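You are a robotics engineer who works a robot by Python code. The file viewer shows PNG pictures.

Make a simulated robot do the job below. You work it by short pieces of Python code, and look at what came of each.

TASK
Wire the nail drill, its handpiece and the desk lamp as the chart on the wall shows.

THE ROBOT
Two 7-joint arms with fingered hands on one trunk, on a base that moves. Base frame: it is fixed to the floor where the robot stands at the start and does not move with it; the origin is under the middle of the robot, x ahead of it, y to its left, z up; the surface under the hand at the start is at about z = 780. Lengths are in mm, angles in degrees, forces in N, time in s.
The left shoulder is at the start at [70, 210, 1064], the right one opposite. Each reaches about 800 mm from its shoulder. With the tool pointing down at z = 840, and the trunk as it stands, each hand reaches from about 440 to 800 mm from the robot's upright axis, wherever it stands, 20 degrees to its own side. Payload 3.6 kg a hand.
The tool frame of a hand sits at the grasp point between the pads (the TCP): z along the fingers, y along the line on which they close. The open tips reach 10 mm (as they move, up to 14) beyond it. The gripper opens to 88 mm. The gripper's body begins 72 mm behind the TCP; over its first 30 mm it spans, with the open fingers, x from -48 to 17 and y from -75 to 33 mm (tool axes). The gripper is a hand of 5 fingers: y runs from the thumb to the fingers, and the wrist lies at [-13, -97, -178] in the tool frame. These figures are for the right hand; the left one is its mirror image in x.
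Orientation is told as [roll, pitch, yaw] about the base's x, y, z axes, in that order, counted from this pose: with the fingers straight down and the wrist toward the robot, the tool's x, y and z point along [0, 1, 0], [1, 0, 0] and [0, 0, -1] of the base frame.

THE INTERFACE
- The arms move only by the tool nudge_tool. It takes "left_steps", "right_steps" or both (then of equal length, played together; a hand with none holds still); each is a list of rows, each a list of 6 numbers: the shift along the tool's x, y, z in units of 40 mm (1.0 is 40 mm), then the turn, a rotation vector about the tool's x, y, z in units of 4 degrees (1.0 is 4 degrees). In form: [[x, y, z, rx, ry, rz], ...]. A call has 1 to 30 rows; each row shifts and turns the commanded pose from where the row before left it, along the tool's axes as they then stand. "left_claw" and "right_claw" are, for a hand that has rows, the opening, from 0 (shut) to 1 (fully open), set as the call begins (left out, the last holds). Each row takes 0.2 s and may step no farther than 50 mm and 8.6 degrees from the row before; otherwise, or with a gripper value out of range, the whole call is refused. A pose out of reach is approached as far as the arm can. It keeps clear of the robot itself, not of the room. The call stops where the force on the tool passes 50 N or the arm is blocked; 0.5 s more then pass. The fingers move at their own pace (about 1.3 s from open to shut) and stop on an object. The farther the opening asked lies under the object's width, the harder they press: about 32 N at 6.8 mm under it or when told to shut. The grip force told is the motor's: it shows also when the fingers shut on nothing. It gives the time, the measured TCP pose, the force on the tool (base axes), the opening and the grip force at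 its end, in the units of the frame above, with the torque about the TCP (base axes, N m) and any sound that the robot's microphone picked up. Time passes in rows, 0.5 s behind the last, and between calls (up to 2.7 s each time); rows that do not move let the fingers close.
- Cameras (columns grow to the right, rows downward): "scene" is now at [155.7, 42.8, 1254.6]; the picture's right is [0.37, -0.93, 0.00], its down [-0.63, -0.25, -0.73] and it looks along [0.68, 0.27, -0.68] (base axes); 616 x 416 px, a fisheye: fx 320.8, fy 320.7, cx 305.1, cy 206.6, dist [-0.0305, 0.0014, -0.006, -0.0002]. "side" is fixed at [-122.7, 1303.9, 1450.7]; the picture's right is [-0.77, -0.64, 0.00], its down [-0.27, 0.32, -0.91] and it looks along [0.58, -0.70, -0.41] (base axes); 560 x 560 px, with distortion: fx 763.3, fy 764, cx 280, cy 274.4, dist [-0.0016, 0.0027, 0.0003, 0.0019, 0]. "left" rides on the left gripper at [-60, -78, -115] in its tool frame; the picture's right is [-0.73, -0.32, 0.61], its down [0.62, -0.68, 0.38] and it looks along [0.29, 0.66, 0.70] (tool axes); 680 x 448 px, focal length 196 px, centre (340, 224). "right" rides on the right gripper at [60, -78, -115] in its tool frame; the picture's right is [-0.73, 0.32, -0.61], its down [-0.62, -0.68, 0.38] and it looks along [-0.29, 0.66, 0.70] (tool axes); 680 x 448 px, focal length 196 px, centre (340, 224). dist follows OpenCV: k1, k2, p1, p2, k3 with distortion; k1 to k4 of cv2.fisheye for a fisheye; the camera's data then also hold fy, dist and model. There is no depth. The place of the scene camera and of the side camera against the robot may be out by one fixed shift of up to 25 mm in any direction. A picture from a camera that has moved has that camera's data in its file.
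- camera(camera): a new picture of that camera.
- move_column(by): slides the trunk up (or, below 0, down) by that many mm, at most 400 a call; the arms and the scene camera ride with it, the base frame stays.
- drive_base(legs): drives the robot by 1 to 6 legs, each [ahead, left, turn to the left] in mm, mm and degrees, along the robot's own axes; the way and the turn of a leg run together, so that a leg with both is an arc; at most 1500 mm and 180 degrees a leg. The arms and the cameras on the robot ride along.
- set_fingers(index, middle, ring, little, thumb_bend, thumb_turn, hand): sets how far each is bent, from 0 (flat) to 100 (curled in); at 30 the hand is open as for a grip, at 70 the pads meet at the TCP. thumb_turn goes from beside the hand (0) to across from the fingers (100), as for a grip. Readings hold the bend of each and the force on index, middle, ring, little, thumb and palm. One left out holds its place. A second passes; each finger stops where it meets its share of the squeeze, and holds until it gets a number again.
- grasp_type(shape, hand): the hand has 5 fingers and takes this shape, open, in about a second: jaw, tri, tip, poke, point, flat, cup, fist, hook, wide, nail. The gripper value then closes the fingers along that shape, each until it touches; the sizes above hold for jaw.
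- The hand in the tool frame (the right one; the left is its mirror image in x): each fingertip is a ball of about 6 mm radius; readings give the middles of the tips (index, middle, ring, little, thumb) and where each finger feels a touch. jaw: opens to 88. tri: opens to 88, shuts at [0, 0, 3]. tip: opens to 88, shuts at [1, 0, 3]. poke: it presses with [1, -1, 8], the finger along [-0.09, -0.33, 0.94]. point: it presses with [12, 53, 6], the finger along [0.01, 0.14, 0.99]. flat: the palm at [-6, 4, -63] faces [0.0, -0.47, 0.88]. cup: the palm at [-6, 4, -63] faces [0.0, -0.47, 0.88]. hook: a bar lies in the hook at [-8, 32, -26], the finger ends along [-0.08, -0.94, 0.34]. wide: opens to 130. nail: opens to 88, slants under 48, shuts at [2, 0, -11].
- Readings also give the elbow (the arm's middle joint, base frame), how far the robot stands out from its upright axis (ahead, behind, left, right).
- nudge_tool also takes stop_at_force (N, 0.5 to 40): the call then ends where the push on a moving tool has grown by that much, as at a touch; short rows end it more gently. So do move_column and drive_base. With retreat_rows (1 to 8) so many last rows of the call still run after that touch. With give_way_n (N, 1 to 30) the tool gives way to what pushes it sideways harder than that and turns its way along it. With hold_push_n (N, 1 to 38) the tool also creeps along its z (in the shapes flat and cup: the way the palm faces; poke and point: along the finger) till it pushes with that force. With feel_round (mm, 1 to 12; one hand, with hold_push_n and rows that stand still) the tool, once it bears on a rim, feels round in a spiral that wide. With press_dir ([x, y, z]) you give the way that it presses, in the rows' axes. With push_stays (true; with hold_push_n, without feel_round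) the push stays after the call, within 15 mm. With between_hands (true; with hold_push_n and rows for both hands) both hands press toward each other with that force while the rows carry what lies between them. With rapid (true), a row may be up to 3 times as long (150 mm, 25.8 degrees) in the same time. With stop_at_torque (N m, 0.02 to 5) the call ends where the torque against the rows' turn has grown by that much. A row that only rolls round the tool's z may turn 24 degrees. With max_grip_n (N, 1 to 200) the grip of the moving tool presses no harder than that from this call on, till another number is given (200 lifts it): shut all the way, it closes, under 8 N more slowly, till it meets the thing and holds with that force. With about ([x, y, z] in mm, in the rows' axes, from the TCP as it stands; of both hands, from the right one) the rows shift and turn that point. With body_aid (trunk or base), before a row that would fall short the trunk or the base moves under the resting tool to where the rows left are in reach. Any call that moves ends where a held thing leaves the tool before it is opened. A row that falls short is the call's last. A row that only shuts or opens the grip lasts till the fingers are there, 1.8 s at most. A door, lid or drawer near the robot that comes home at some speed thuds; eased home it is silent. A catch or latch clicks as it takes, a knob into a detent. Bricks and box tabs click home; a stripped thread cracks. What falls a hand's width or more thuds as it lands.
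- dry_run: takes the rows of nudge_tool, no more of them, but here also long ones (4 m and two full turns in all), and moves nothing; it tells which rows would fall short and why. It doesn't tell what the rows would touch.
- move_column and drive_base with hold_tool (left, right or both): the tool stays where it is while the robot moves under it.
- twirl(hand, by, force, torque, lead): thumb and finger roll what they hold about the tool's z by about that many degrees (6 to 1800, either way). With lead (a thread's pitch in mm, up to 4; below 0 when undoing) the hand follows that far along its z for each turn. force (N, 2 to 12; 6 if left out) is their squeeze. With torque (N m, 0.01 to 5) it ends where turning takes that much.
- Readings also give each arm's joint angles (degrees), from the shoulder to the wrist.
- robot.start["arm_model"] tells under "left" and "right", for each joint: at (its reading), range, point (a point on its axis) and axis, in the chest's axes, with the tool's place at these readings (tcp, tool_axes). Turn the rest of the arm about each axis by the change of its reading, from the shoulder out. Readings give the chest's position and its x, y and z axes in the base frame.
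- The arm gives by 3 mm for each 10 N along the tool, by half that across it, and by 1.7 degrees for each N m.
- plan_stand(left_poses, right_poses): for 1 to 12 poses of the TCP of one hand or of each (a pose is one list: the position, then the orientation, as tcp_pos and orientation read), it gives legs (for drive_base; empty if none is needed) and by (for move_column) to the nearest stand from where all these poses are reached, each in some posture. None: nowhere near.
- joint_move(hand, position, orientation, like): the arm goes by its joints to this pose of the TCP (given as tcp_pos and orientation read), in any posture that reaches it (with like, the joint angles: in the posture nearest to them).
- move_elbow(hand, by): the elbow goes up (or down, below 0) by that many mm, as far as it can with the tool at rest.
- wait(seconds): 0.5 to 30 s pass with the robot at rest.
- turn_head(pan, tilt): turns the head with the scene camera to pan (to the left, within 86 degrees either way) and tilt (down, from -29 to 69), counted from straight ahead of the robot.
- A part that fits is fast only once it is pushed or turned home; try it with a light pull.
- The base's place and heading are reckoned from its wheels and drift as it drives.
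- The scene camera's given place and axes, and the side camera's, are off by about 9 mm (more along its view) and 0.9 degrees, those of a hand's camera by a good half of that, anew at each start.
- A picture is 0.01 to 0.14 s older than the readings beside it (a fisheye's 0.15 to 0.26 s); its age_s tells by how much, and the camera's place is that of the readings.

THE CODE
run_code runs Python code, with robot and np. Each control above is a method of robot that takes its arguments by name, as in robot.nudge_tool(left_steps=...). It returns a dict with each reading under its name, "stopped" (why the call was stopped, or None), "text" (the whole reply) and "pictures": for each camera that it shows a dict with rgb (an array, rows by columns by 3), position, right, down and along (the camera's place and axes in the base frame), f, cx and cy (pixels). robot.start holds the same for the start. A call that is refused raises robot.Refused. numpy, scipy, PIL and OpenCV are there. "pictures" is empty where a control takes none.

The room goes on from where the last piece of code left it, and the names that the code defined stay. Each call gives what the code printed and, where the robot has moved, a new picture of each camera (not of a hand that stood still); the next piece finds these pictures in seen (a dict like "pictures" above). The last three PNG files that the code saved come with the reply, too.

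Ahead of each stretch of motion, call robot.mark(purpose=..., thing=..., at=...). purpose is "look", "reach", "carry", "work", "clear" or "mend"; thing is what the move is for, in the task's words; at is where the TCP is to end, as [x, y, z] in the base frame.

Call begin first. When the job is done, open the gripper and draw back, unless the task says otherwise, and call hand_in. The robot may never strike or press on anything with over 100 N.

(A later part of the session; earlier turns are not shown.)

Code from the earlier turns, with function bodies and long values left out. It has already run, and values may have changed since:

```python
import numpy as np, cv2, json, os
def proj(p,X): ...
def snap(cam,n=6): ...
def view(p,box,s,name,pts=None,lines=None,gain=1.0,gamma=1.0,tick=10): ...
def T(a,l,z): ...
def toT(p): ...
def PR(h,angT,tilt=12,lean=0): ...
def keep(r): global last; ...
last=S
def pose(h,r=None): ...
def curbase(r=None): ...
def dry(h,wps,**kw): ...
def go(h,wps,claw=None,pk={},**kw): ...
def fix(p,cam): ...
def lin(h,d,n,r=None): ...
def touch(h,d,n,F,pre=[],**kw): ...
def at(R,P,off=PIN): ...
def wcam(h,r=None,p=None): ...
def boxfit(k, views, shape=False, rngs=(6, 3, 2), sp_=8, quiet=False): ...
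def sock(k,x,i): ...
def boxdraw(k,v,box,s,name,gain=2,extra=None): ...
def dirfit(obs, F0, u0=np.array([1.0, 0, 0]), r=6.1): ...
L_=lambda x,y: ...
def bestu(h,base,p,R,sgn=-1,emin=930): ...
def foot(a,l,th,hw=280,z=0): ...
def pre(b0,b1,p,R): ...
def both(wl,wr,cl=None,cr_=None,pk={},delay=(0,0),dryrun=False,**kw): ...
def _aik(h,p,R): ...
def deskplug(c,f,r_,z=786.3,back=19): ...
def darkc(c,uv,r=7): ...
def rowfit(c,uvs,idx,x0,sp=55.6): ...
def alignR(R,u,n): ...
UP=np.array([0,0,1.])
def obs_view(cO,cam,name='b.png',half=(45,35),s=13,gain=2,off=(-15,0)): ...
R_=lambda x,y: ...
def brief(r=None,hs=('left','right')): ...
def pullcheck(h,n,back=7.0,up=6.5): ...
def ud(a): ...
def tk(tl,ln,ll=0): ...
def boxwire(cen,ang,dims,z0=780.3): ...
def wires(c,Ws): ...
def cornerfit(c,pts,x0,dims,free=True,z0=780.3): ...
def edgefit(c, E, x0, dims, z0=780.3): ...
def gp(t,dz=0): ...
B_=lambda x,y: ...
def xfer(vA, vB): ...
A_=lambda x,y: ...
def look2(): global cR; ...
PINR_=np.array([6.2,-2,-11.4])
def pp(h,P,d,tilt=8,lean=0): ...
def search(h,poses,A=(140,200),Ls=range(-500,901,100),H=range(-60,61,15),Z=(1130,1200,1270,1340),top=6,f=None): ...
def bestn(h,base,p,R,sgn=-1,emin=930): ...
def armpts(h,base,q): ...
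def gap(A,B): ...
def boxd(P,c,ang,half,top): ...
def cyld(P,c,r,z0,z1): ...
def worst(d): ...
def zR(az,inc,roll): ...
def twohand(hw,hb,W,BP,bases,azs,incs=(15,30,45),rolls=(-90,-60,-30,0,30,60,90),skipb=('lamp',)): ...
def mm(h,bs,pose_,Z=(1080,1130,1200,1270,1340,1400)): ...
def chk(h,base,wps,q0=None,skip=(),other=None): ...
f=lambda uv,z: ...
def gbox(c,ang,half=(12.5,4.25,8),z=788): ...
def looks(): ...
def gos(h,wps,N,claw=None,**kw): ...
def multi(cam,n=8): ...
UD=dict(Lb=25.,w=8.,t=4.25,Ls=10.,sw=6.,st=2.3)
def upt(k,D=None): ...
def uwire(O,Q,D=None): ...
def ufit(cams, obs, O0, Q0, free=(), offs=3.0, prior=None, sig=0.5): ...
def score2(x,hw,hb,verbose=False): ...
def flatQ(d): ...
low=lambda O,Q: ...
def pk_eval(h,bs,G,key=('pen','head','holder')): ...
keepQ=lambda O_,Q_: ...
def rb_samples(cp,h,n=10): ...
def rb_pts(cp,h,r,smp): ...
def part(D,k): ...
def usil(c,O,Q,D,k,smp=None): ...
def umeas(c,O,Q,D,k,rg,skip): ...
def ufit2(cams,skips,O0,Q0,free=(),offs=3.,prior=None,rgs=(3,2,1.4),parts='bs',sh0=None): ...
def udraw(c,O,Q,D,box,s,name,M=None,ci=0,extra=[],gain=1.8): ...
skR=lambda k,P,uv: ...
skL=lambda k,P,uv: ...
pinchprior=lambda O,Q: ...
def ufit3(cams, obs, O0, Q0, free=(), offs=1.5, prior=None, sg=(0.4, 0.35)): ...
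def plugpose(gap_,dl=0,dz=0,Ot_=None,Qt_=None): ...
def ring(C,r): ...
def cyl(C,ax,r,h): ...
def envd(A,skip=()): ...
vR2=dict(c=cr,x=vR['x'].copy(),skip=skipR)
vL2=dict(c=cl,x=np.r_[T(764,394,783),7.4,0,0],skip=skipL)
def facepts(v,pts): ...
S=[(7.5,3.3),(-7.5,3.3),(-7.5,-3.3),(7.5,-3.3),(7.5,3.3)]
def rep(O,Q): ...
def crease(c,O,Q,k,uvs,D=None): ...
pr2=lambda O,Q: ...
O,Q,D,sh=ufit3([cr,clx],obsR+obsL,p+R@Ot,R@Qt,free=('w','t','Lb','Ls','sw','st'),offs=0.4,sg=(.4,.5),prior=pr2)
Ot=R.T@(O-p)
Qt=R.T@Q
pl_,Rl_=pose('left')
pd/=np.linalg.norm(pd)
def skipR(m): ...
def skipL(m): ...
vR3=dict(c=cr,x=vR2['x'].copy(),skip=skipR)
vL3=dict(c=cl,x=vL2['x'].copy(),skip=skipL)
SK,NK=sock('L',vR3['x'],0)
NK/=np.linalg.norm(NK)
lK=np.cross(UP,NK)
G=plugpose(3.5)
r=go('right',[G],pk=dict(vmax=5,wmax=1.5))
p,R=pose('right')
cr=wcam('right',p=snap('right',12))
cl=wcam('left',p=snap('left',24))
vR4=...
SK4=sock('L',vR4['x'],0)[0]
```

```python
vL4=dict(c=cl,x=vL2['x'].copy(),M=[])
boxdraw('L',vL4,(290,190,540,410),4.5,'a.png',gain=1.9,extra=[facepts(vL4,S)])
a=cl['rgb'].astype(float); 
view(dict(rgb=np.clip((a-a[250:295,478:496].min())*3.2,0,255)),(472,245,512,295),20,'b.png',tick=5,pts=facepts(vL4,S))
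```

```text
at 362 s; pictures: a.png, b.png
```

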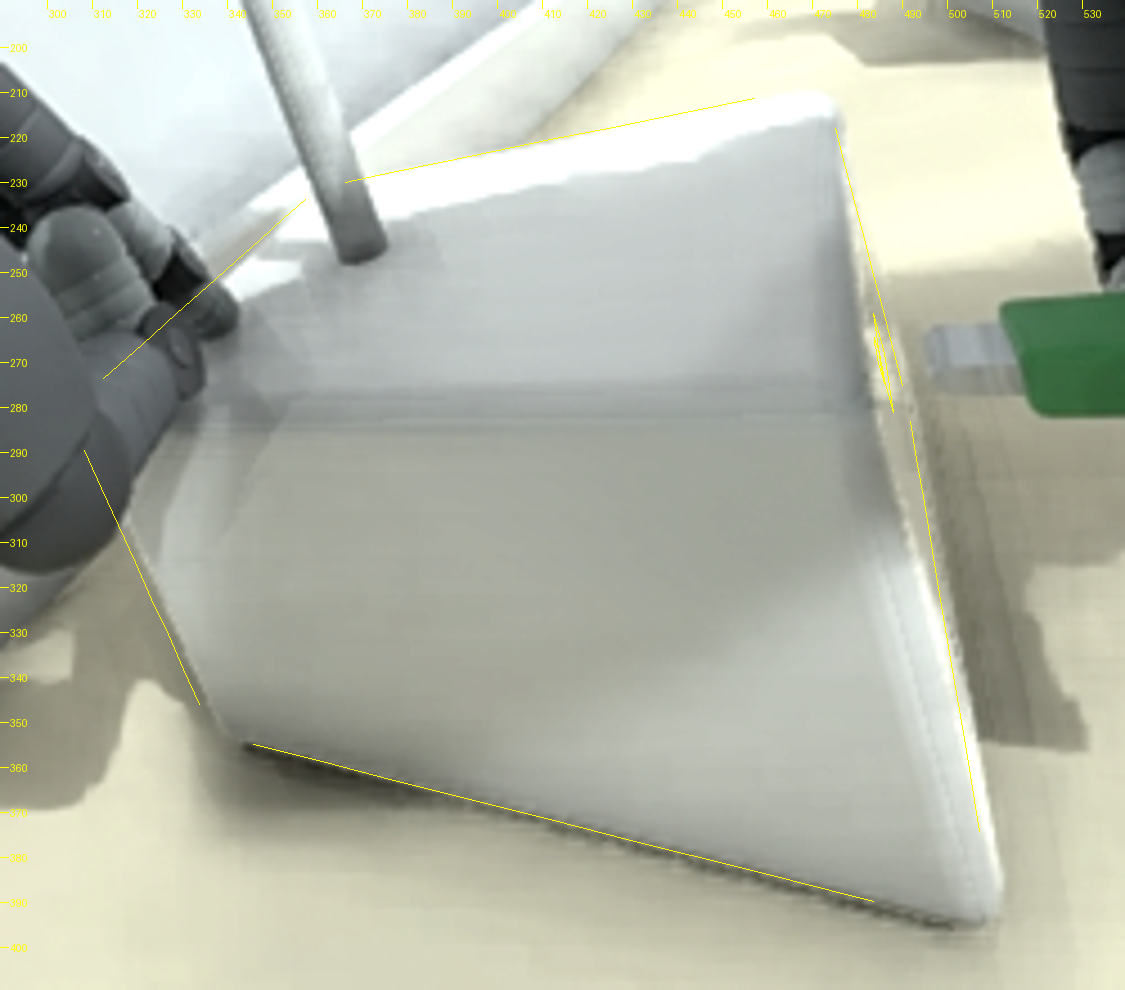

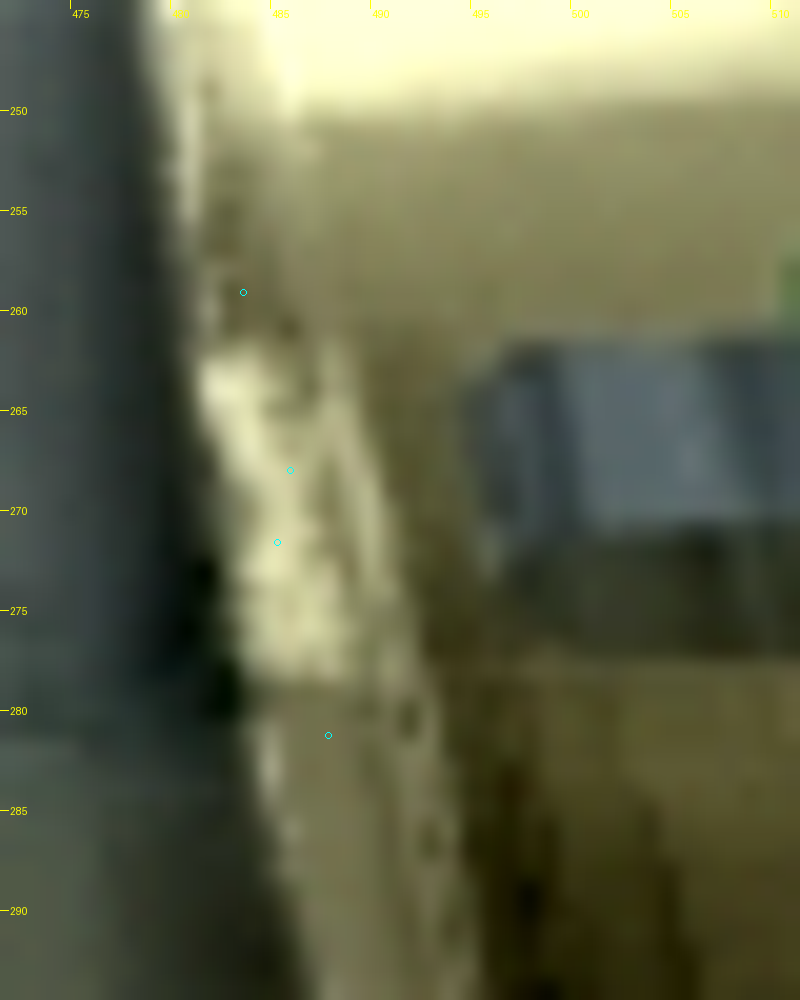

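```python
r=touch('right',NK*13.5+UP*0.3,14,3.5); p,R=pose('right'); rep(p+R@Ot,R@Qt); print(r['right_touch']); brief(r,('left',))
def lk2():
    cr=wcam('right',p=snap('right',8)); cl=wcam('left',p=snap('left',12)); p,R=pose('right')
    udraw(cr,p+R@Ot,R@Qt,UD,(285,205,375,285),11,'a.png'); view(cl,(470,235,600,305),8,'b.png',gain=2.0,gamma=1.1,tick=5)
lk2()
```

```text
t 364.3 stopped: stopped in row 10 (right hand): the force on the tool changed by as much as was asked; the commanded pose now lies on the row's line, as far along as the tool got base [-114.5, 759.1, -6.5] chest [-113.6, 757.0, 1130.0]
right T [736.3 388.8 809.1] ori [9.6, 6.6, -59.5] F [-1.0, -1.0, -0.1] M [0.07, -0.02, -0.01] open 12.5 grip 5.5 
    q [88.0, 0.0, -121.3, 49.6, 75.1, -66.1, 117.1] ff [5.8, 0.0, 0.0, 0.1, 5.4, 0.0]
tip: gap -3.6 left -1.7 up -0.2 | yaw 0.1 pitch 0.3 roll 0.2
[[2.7, 6.8, -11.1], None, None, None, [0.9, -9.8, -12.1]]
t 364.3 stopped: stopped in row 10 (right hand): the force on the tool changed by as much as was asked; the commanded pose now lies on the row's line, as far along as the tool got base [-114.5, 759.1, -6.5] chest [-113.6, 757.0, 1130.0]
left T [850.9 432.6 852.6] ori [-27.0, -38.2, -19.7] F [-0.1, 2.1, 15.6] M [-0.07, -0.06, 0.02] open 0.0 grip 0.0 
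    q [64.3, 19.3, -81.5, 47.4, 26.4, 8.0, 65.5] ff [15.2, 0.0, 0.0, 0.0, 0.1, 0.0]
at 364 s; pictures: scene, right, side, a.png, b.png
```

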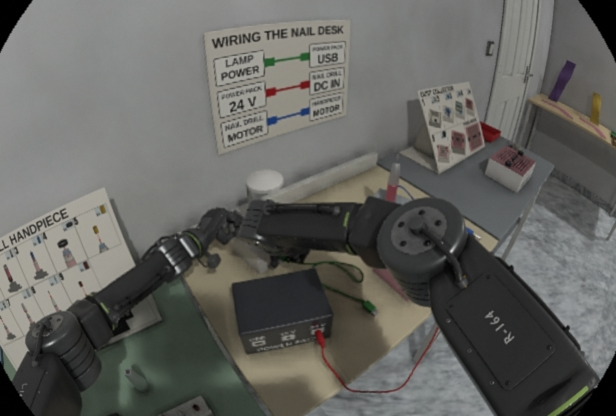

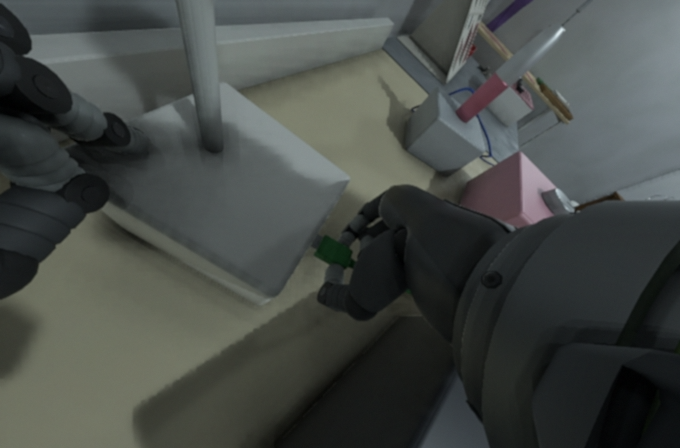

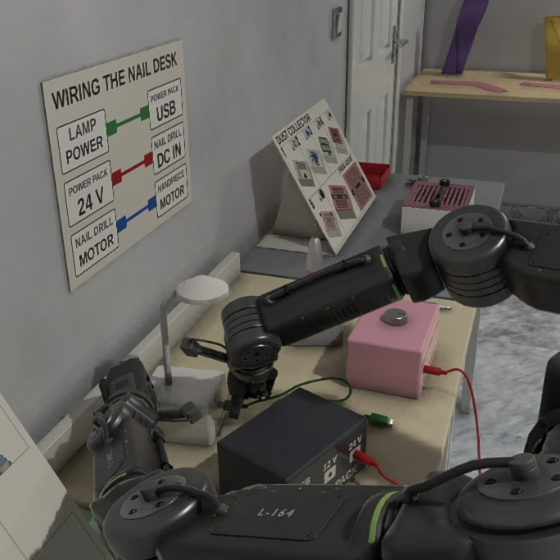

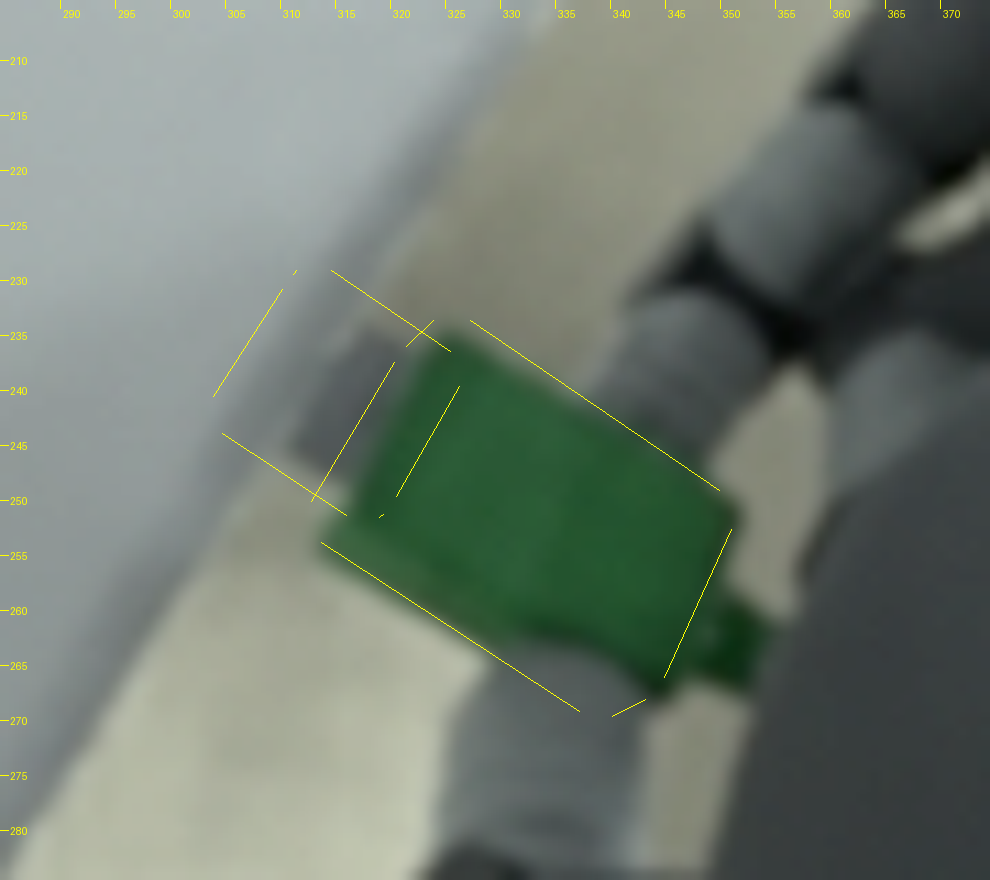

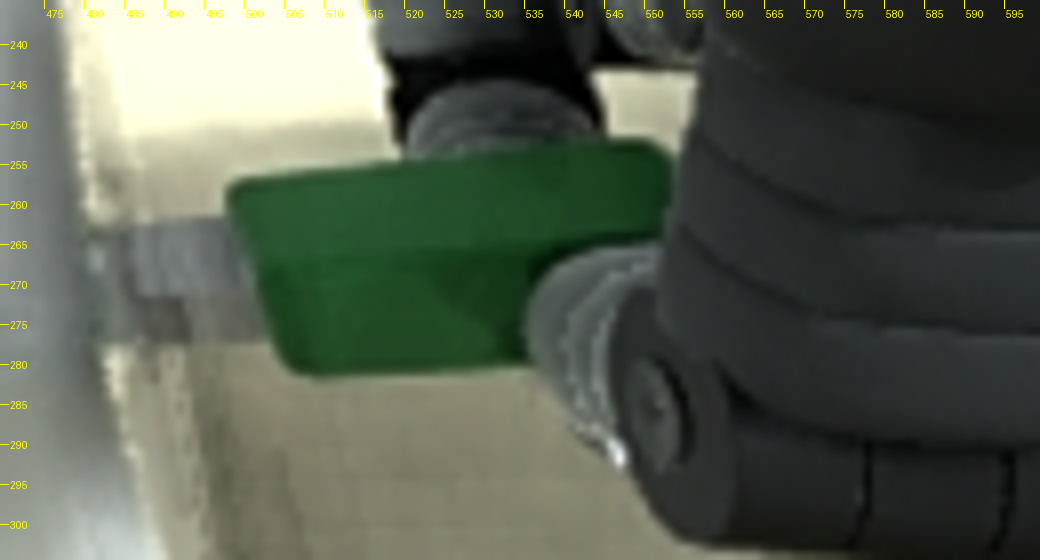

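```python
r=keep(robot.nudge_tool(right_steps=lin('right',lK*1.4,1)+[[0]*6]*2,right_claw=0.0,max_grip_n=12)); brief(r,('right',)); p,R=pose('right'); rep(p+R@Ot,R@Qt); print(r['right_touch'],r['right_fingertips'])
lk2()
```

```text
t 365.5 stopped: None base [-114.5, 759.1, -6.5] chest [-113.7, 756.0, 1131.5]
right T [734.9 388.2 809.5] ori [9.5, 6.7, -59.6] F [-1.3, -3.8, -1.2] M [0.05, 0.01, -0.05] open 10.4 grip 12.2 
    q [88.1, 0.1, -121.3, 50.1, 75.0, -66.4, 117.6] ff [11.7, 0.0, 0.1, 0.0, 9.2, 0.0]
tip: gap -2.2 left -2.1 up 0.1 | yaw -0.0 pitch 0.2 roll 0.3
[[4.7, 8.8, -9.9], None, None, None, [1.5, -9.2, -12.2]] [[5.2, 10.8, -10.3], [-7.3, -1.9, -49.1], [-20.0, -4.2, -54.4], [-31.0, -3.4, -59.2], [2.8, -14.0, -13.0]]
at 366 s; pictures: scene, side, a.png, b.png
```

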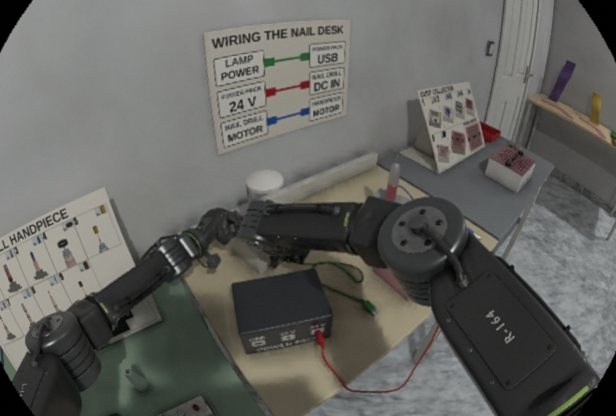

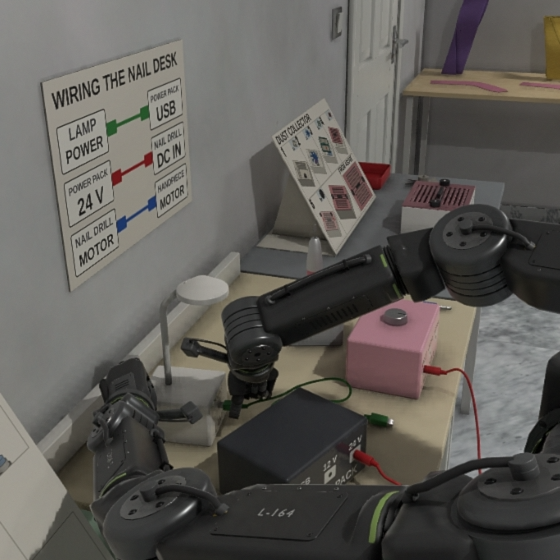

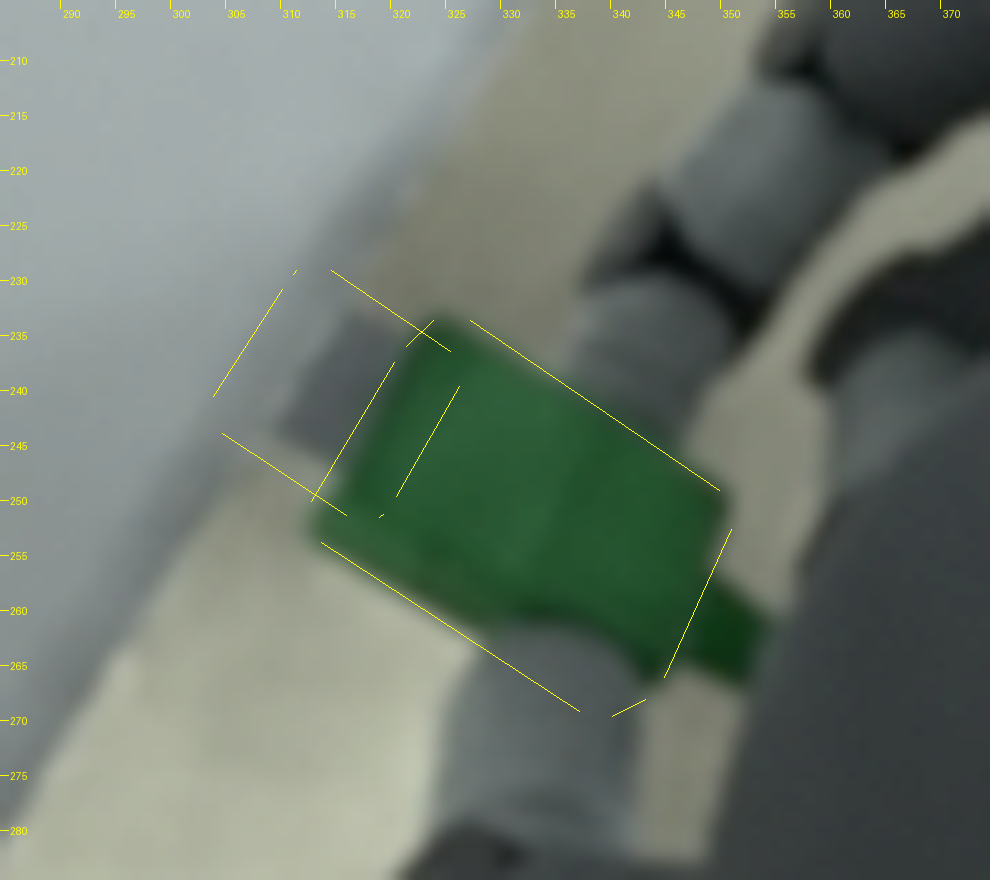

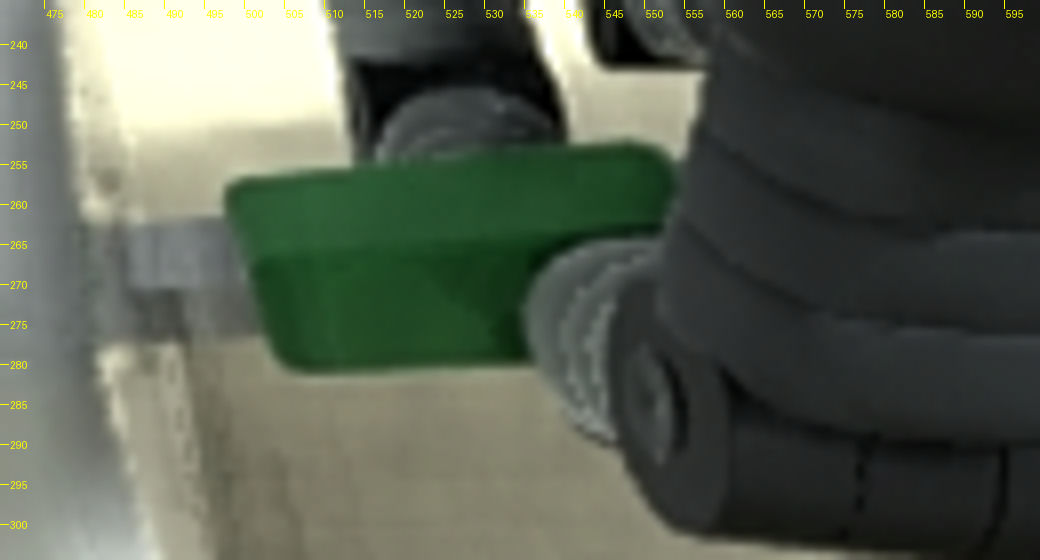

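```python
r=touch('right',NK*9-lK*0.6,9,10); p,R=pose('right'); rep(p+R@Ot,R@Qt); print(r['right_touch'],r['right_fingertips']); F=np.array(r['right_contact_force']); print('F',F@NK,F@lK,F[2]); brief(r,('left',))
lk2()
```

```text
t 368.1 stopped: None base [-114.5, 759.1, -6.5] chest [-114.2, 757.1, 1131.1]
right T [744.4 389.  809.3] ori [9.5, 6.6, -59.6] F [-6.1, -7.0, -1.5] M [0.02, -0.03, -0.07] open 6.5 grip 11.9 
    q [84.8, -1.1, -115.2, 44.7, 70.5, -68.3, 113.8] ff [11.3, 0.1, 0.0, 0.0, 8.8, 0.1]
tip: gap -11.6 left -2.6 up -0.1 | yaw -0.0 pitch 0.2 roll 0.2
[[5.4, 8.2, -9.8], None, None, None, [-0.4, -9.6, -11.3]] [[4.9, 7.8, -9.8], [-7.3, -1.9, -49.1], [-20.0, -4.2, -54.4], [-31.0, -3.4, -59.2], [-0.3, -11.5, -11.5]]
F -8.732729233230282 -3.1542733139481167 -1.5
t 368.1 stopped: None base [-114.5, 759.1, -6.5] chest [-114.2, 757.1, 1131.1]
left T [849.5 433.4 852.7] ori [-26.9, -38.2, -19.6] F [-4.5, 4.8, 15.7] M [-0.07, -0.06, -0.03] open 0.0 grip 0.0 
    q [64.2, 19.2, -81.5, 47.1, 26.4, 8.2, 65.4] ff [15.9, 0.0, 0.0, 0.1, 0.1, 0.0]
at 368 s; pictures: scene, right, side, a.png, b.png
```

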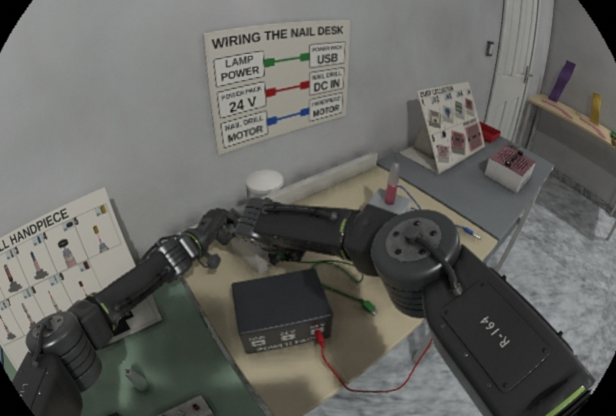

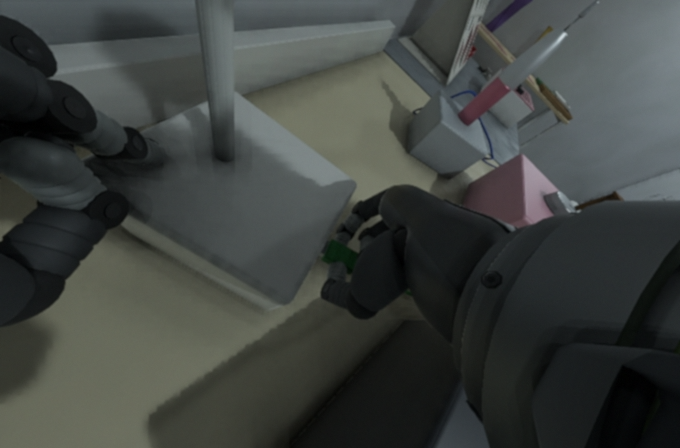

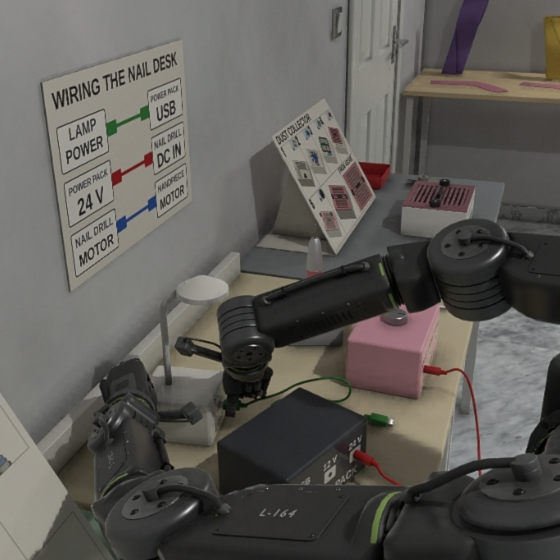

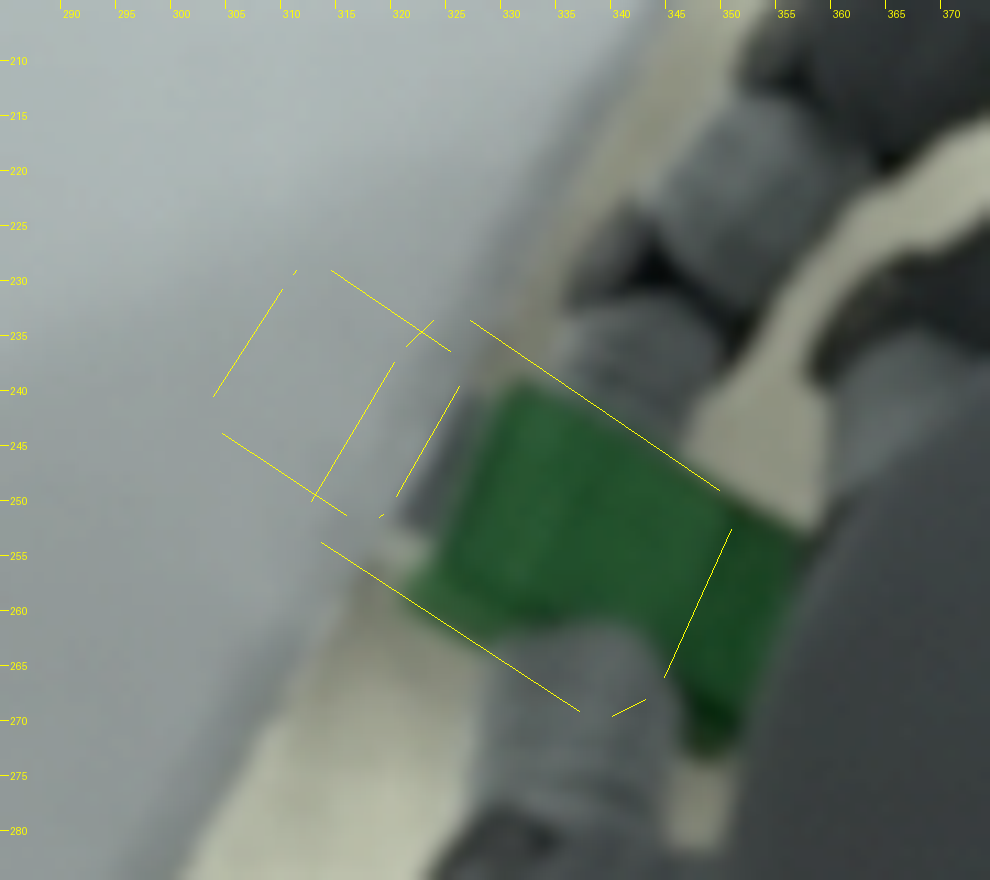

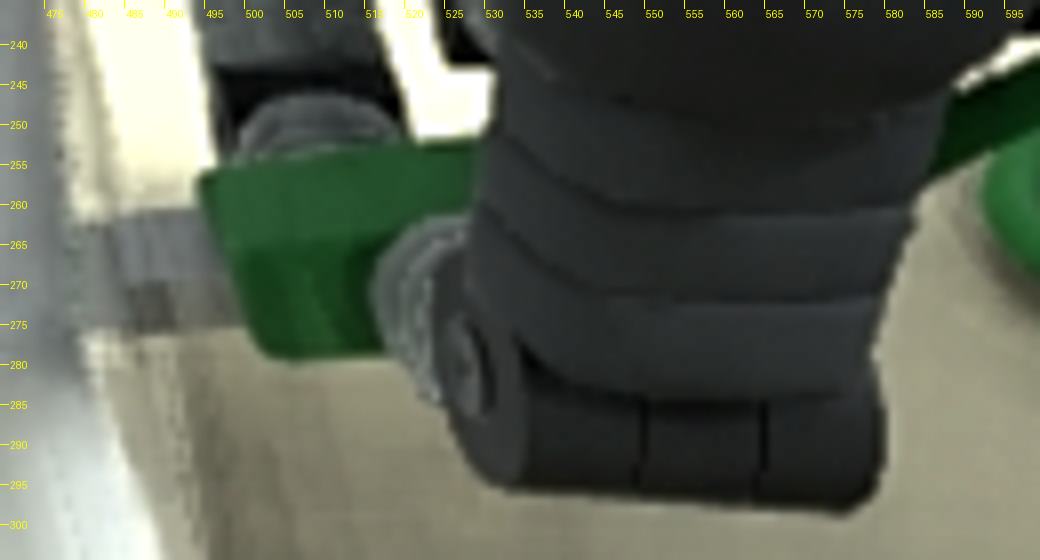

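```python
r=keep(robot.nudge_tool(right_steps=lin('right',-NK*2.5,2)+[[0]*6]+lin('right',-NK*4.5,3)+[[0]*6]*2,right_claw=0.0,max_grip_n=2)); brief(r,('right',)); p,R=pose('right'); rep(p+R@Ot,R@Qt); print(r['right_touch'],r['right_fingertips']); F=np.array(r['right_contact_force']); print('F',F@NK,F@lK,F[2]); print([l for l in r['text'].split('\n') if 'mean' in l])
lk2()
```

```text
t 371.3 stopped: None base [-114.5, 759.1, -6.5] chest [-114.0, 757.6, 1131.8]
right T [737.7 389.4 808.9] ori [9.5, 6.5, -59.5] F [-0.5, -0.2, -0.7] M [-0.04, -0.02, -0.03] open 6.8 grip 1.5 
    q [85.3, 0.4, -115.3, 47.9, 69.9, -68.5, 115.4] ff [2.9, 0.0, 0.0, 0.1, 2.9, 0.0]
tip: gap -5.0 left -1.2 up -0.5 | yaw 0.1 pitch 0.2 roll 0.1
[[3.3, 6.8, -10.0], None, None, None, [0.5, -9.8, -12.0]] [[2.7, 9.3, -9.8], [-7.5, -3.5, -44.0], [-20.8, -5.9, -49.9], [-30.9, -6.2, -56.1], [0.5, -12.9, -11.7]]
F -0.5341884728416247 0.06813718135594393 -0.7
['left_mean force: [-4.67, 2.93, 16.0]', 'right_mean force: [0.0, -0.01, -0.2]']
at 371 s; pictures: scene, right, side, a.png, b.png
```

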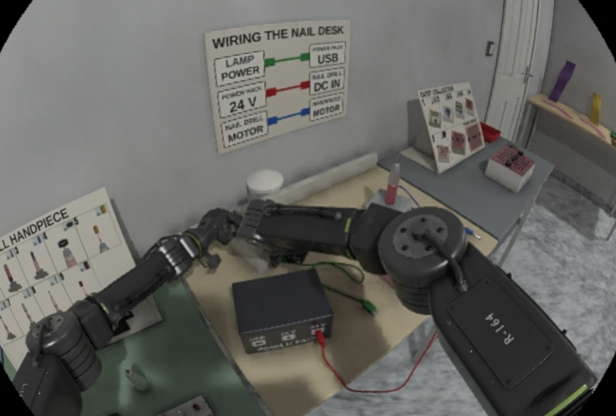

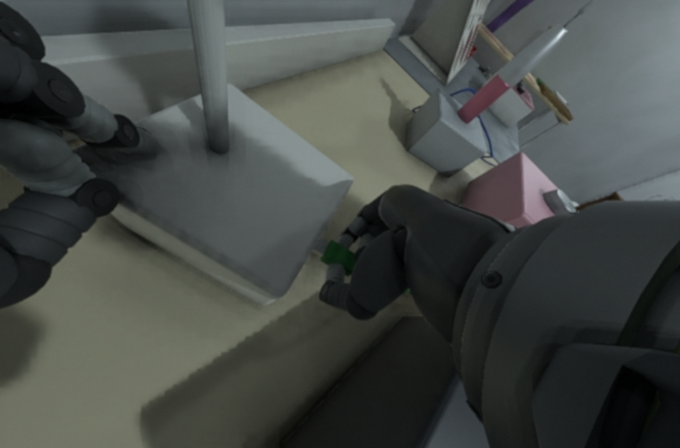

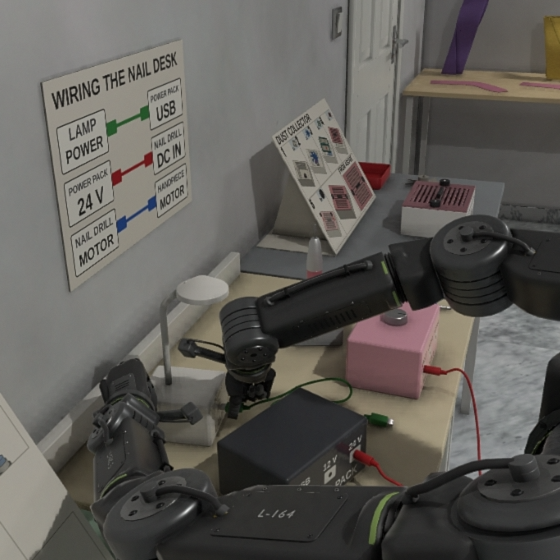

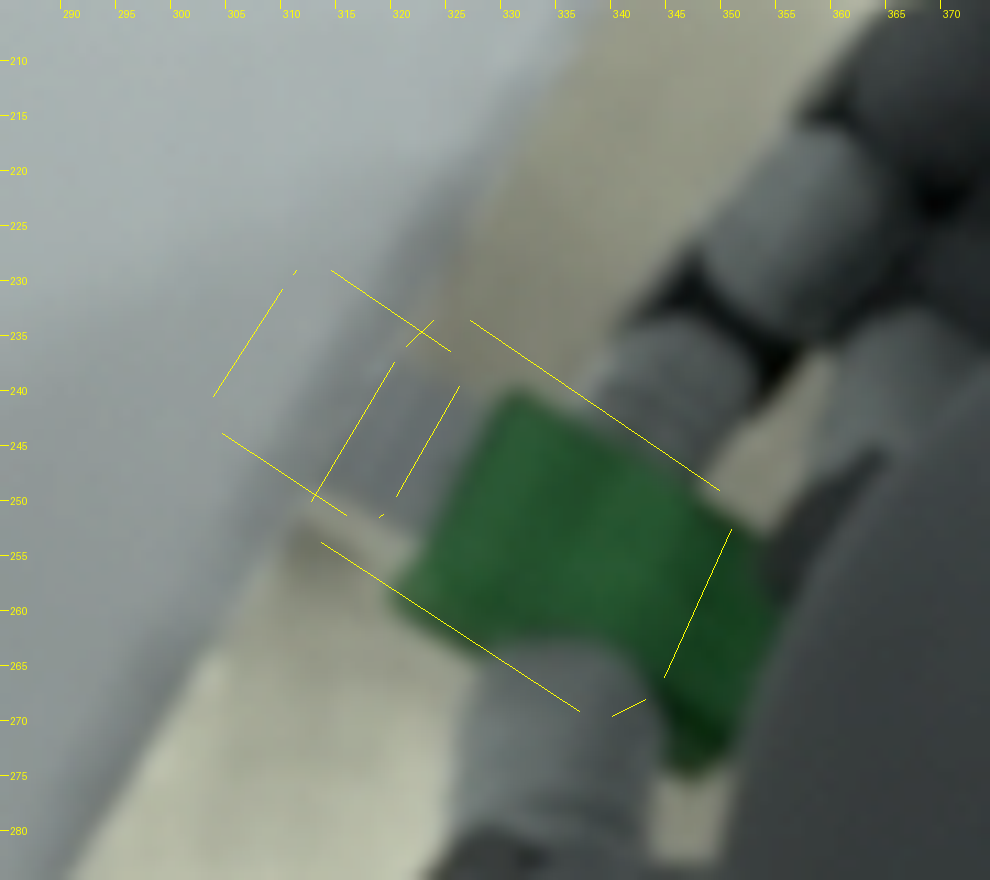

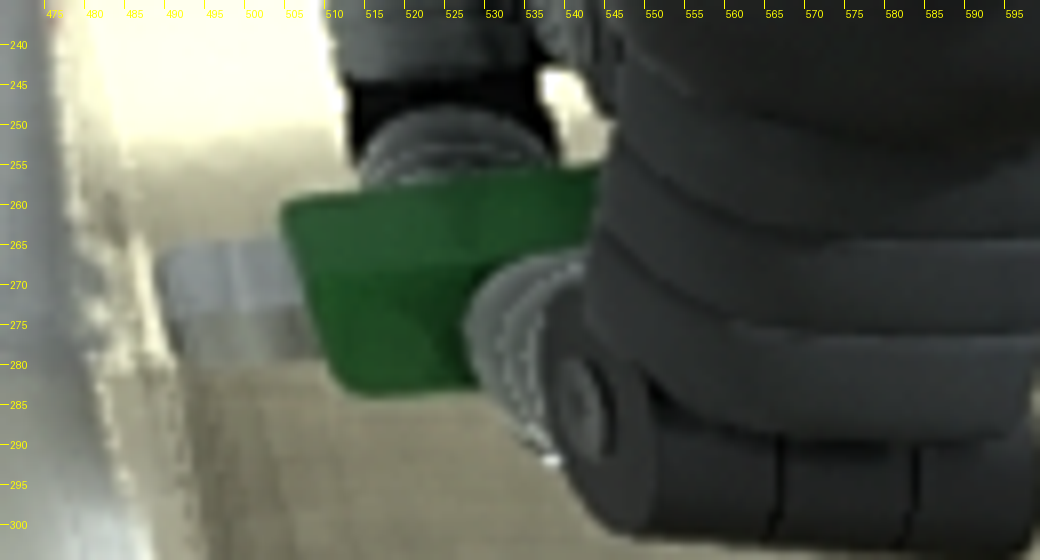

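```python
cr=wcam('right',p=snap('right',12)); cl=wcam('left',p=snap('left',16)); p,R=pose('right')
view(cr,(305,228,365,282),17,'a.png',gain=2.2,gamma=.8,tick=5)
view(cl,(470,215,680,330),5,'b.png',gain=2.0,gamma=.9,tick=10)
KB=gbox((624,470),-22,(59.3,84.6,41.25),821.5)
sc=fix(snap('scene',8),'scene'); view(sc,(200,200,420,400),5,'c.png',gain=1.3,tick=20,lines=[proj(sc,x) for x in KB+gbox((816.5,399),7.3,(54,49,34),814.3)])
```

```text
at 371 s; pictures: a.png, b.png, c.png
```

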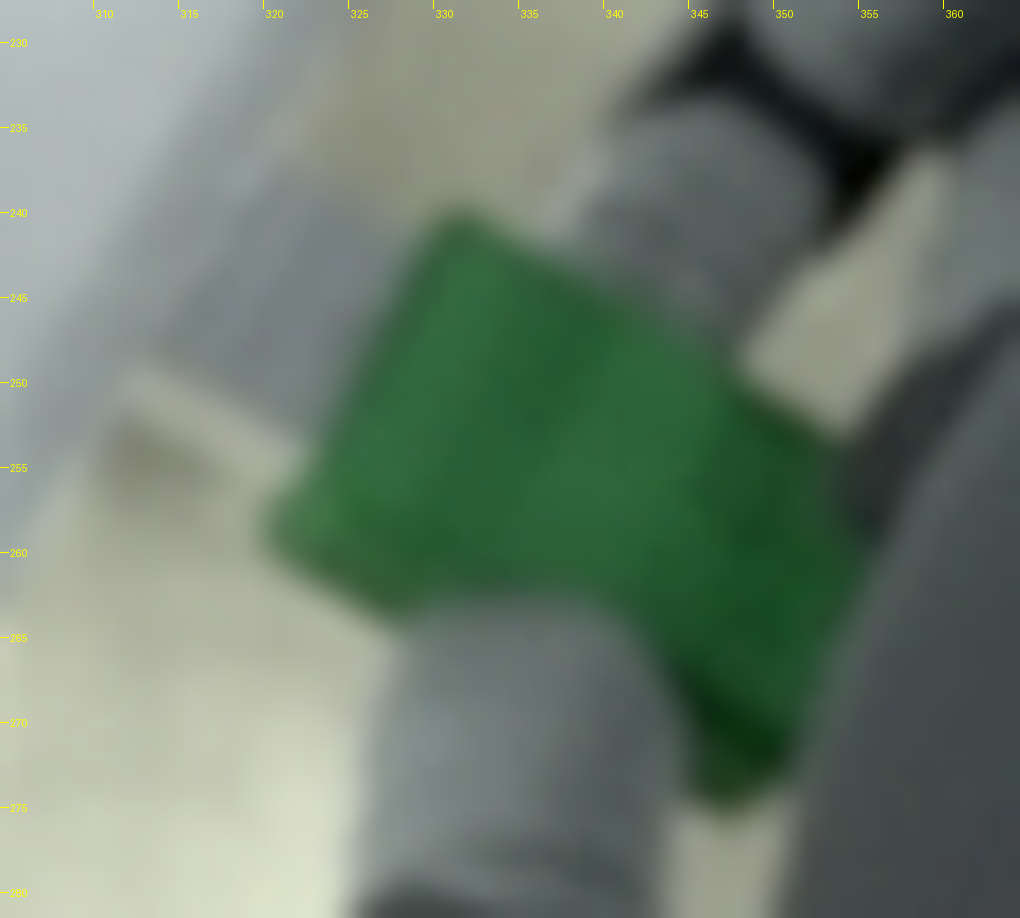

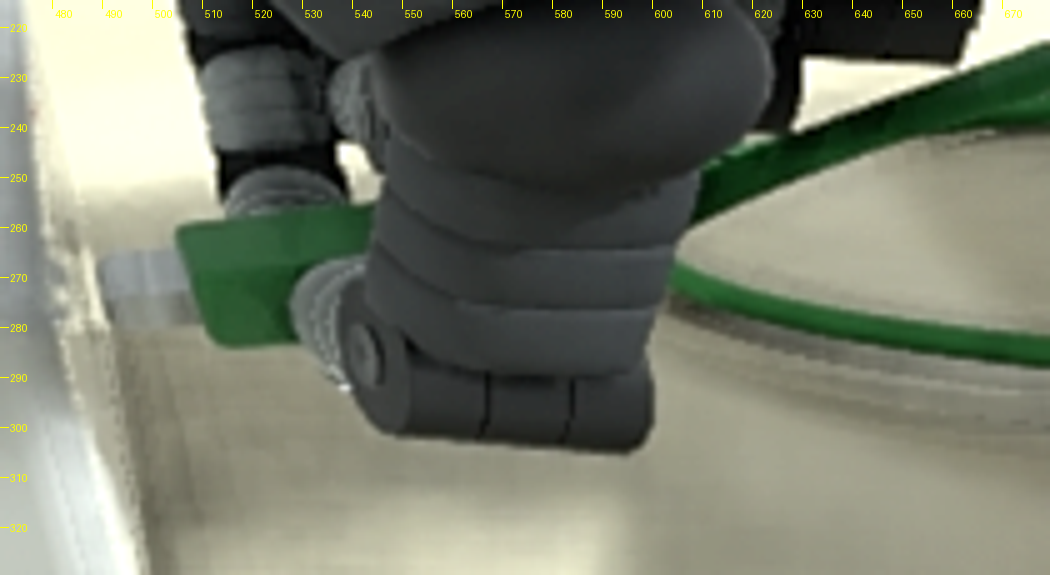

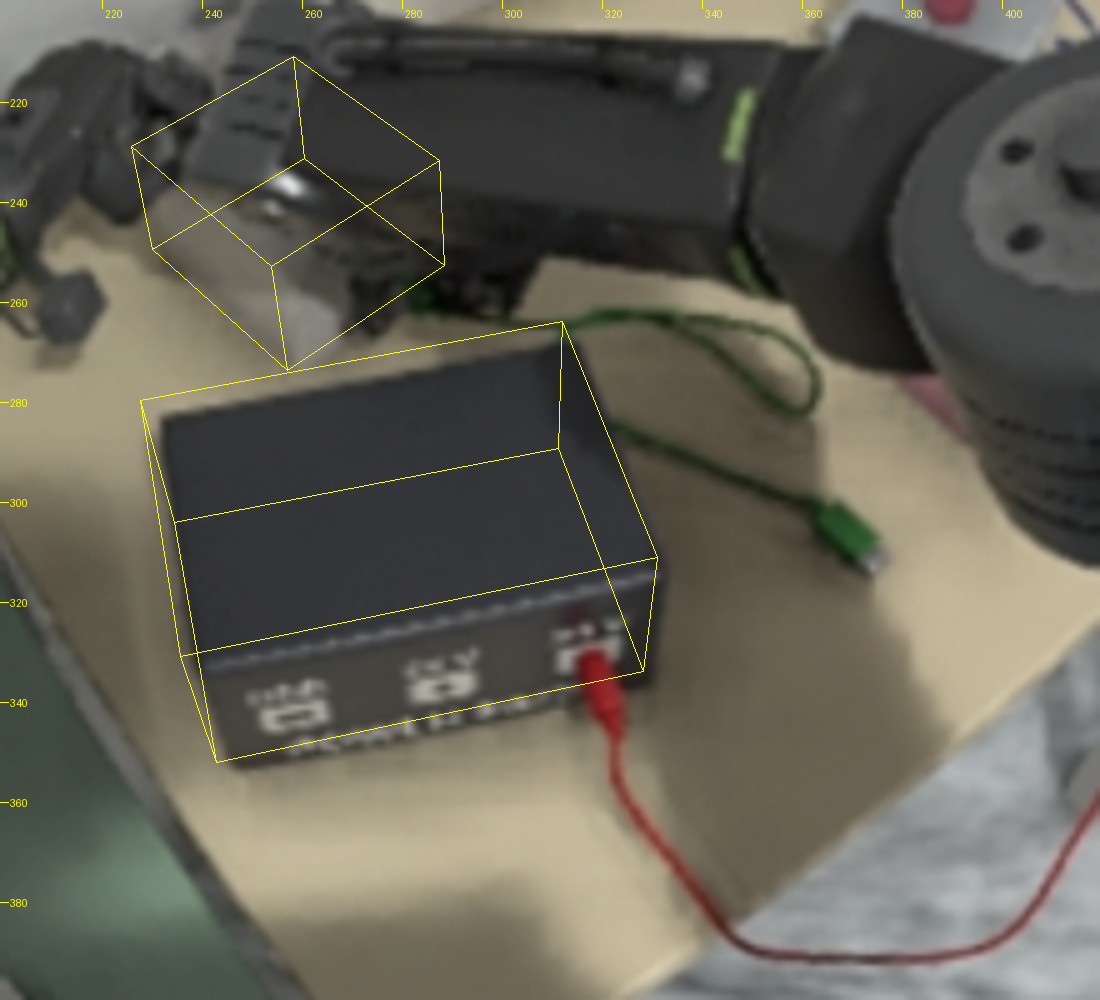

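```python
p,R=pose('right')
Rd=PR('right',45,10,0); Gd=at(Rd,T(762,258,786.3),PINR_)
Wr=[(p-NK*12+UP*2,R),(T(724,325,818),PR('right',26,10,3)),(T(750,265,800),PR('right',43,10,0)),(Gd[0]+UP*6,Rd)]
Lq=armpts('left',curbase(),np.array(last['left_joint angles']))
chk('right',curbase(),[(p,R)]+Wr+[Gd],q0=np.array(last['right_joint angles']),other=Lq); dry('right',Wr+[Gd])
```

```text
(-99, ('out of reach', 9, 11))
7 rows: right hand would fall short: row 7 (row 7: the arm is stretched; short by 7.0 mm and 0.0 degrees; the last pose is in reach with the trunk moved by -50.0 mm; with body_aid the robot looks for a place from which the rows are in reach)
right fingertips at the last pose, as now bent (base frame): [[621.0, 516.0, 784.0], [604.0, 506.0, 816.0], [595.0, 494.0, 820.0], [591.0, 484.0, 823.0], [599.0, 521.0, 786.0]]
at 371 s; pictures: scene, side
```

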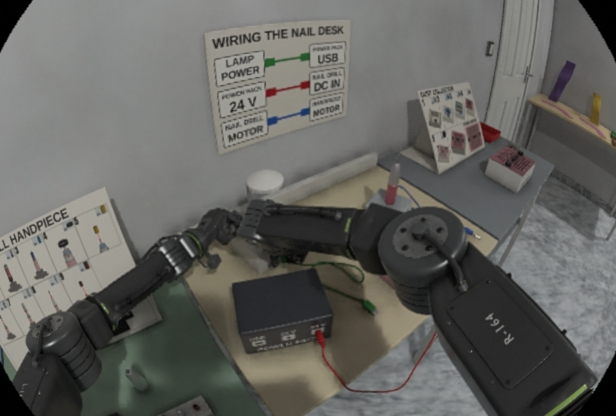

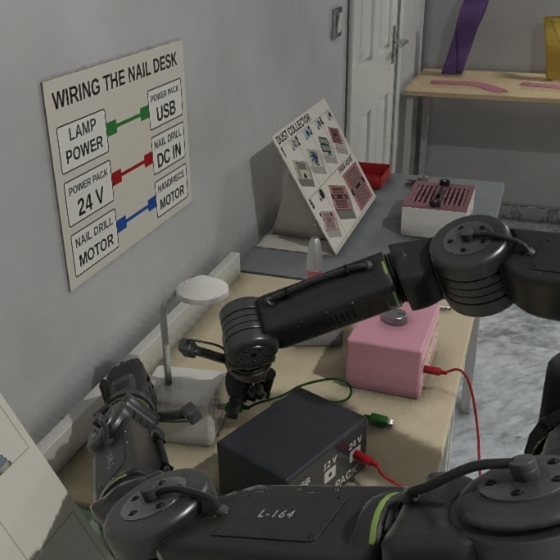

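```python
ZK=862.8
for P_,d_ in(((645,450),45),((645,450),30),((650,455),20),((715,290),50)):
    z_=ZK+6 if P_[1]>400 else 786.3
    Gd=at(PR('right',d_,10,0),T(*P_,z_),PINR_); r_=bestn('right',curbase(),*Gd); A=armpts('right',curbase(),r_[1]); print(P_,d_,round(r_[0]),r_[1].round(),round(gap(A,Lq)),{k:round(v) for k,v in envd(A).items() if v<40})
Rd=PR('right',35,10,0); Gd=at(Rd,T(645,448,ZK+6),PINR_)
Wr=[(p-NK*12+UP*6,R),(p-NK*24+UP*40,R),(T(680,405,872),PR('right',18,10,3)),(Gd[0]+UP*7,Rd)]
chk('right',curbase(),[(p,R)]+Wr,q0=np.array(last['right_joint angles']),other=Lq); dry('right',Wr+[Gd])
```

```text
(645, 450) 45 22 [ 103.   19. -125.  101.   53.  -59.  120.] 87 {'pack': -3}
(645, 450) 30 15 [ 105.   13. -128.   98.   60.  -66.  134.] 69 {'pack': -3}
(650, 455) 20 13 [ 107.    6. -131.   94.   68.  -68.  141.] 53 {'pack': -3}
(715, 290) 50 32 [  81.   22. -113.   57.   62.  -36.   74.] 123 {'pink': 38, 'pack': 21, 'desk': -2}
margin 16 end q [ 106   15 -128  100   59  -63  130] {'head': (14, 0.38), 'pack': (4, 1.0), 'lamp': (18, 0.0), 'desk': (34, 0.0), 'other': (33, 0.0)}
7 rows: every row is in reach
right fingertips at the last pose, as now bent (base frame): [[441.0, 648.0, 866.0], [422.0, 641.0, 898.0], [411.0, 631.0, 902.0], [406.0, 622.0, 905.0], [421.0, 657.0, 868.0]]
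at 371 s; pictures: scene, side
```

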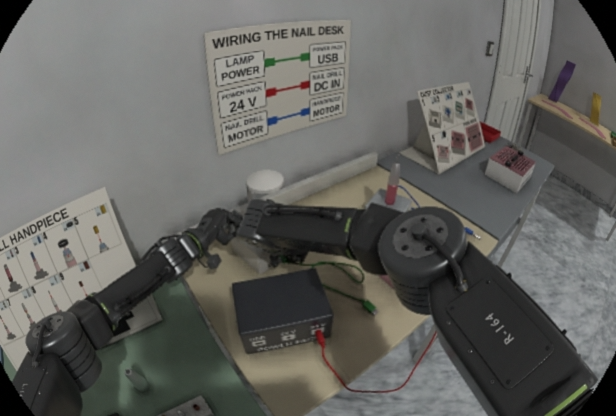

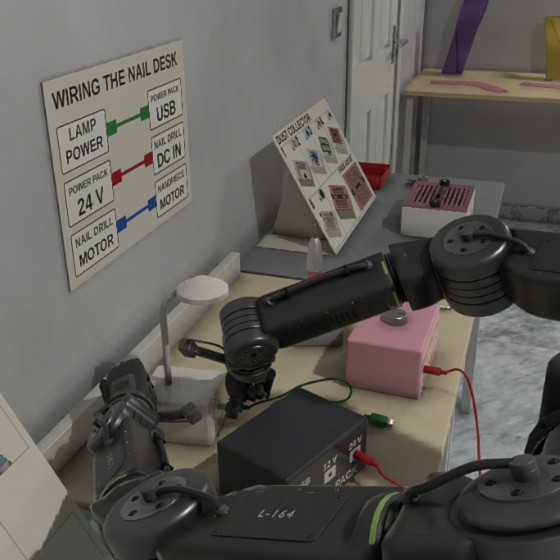

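```python
Rd=PR('right',42,10,0); Gd=at(Rd,T(648,450,ZK+6),PINR_)
Wr=[(p-NK*12+UP*6,R),(p-NK*24+UP*42,R),(T(682,408,876),PR('right',20,10,3)),(Gd[0]+UP*7,Rd)]
robot.mark(purpose='mend',thing='green USB plug, rest it on the power pack to regrip behind its shoulders',at=Gd[0].round().tolist())
r=go('right',Wr,claw=0.0,pk=dict(vmax=16,wmax=4),max_grip_n=4.5); print(r['right_touch'])
cr=wcam('right',p=snap('right',10)); view(cr,(240,190,440,390),5,'a.png',gain=2,gamma=.8,tick=10)
```

```text
t 374.7 stopped: None base [-114.5, 759.1, -6.5] chest [-114.2, 757.3, 1132.2]
right T [646.4 445.9 862.8] ori [10.0, 0.0, -26.2] F [-0.1, -0.1, -0.8] M [-0.04, -0.03, 0.02] open 7.2 grip 4.9 
    q [100.9, 19.8, -121.3, 101.0, 52.6, -63.9, 120.4] ff [5.1, 0.0, 0.0, 0.0, 5.0, 0.1]
[[3.1, 7.2, -9.5], None, None, None, [-0.8, -9.7, -12.2]]
at 375 s; pictures: scene, right, side, a.png
```

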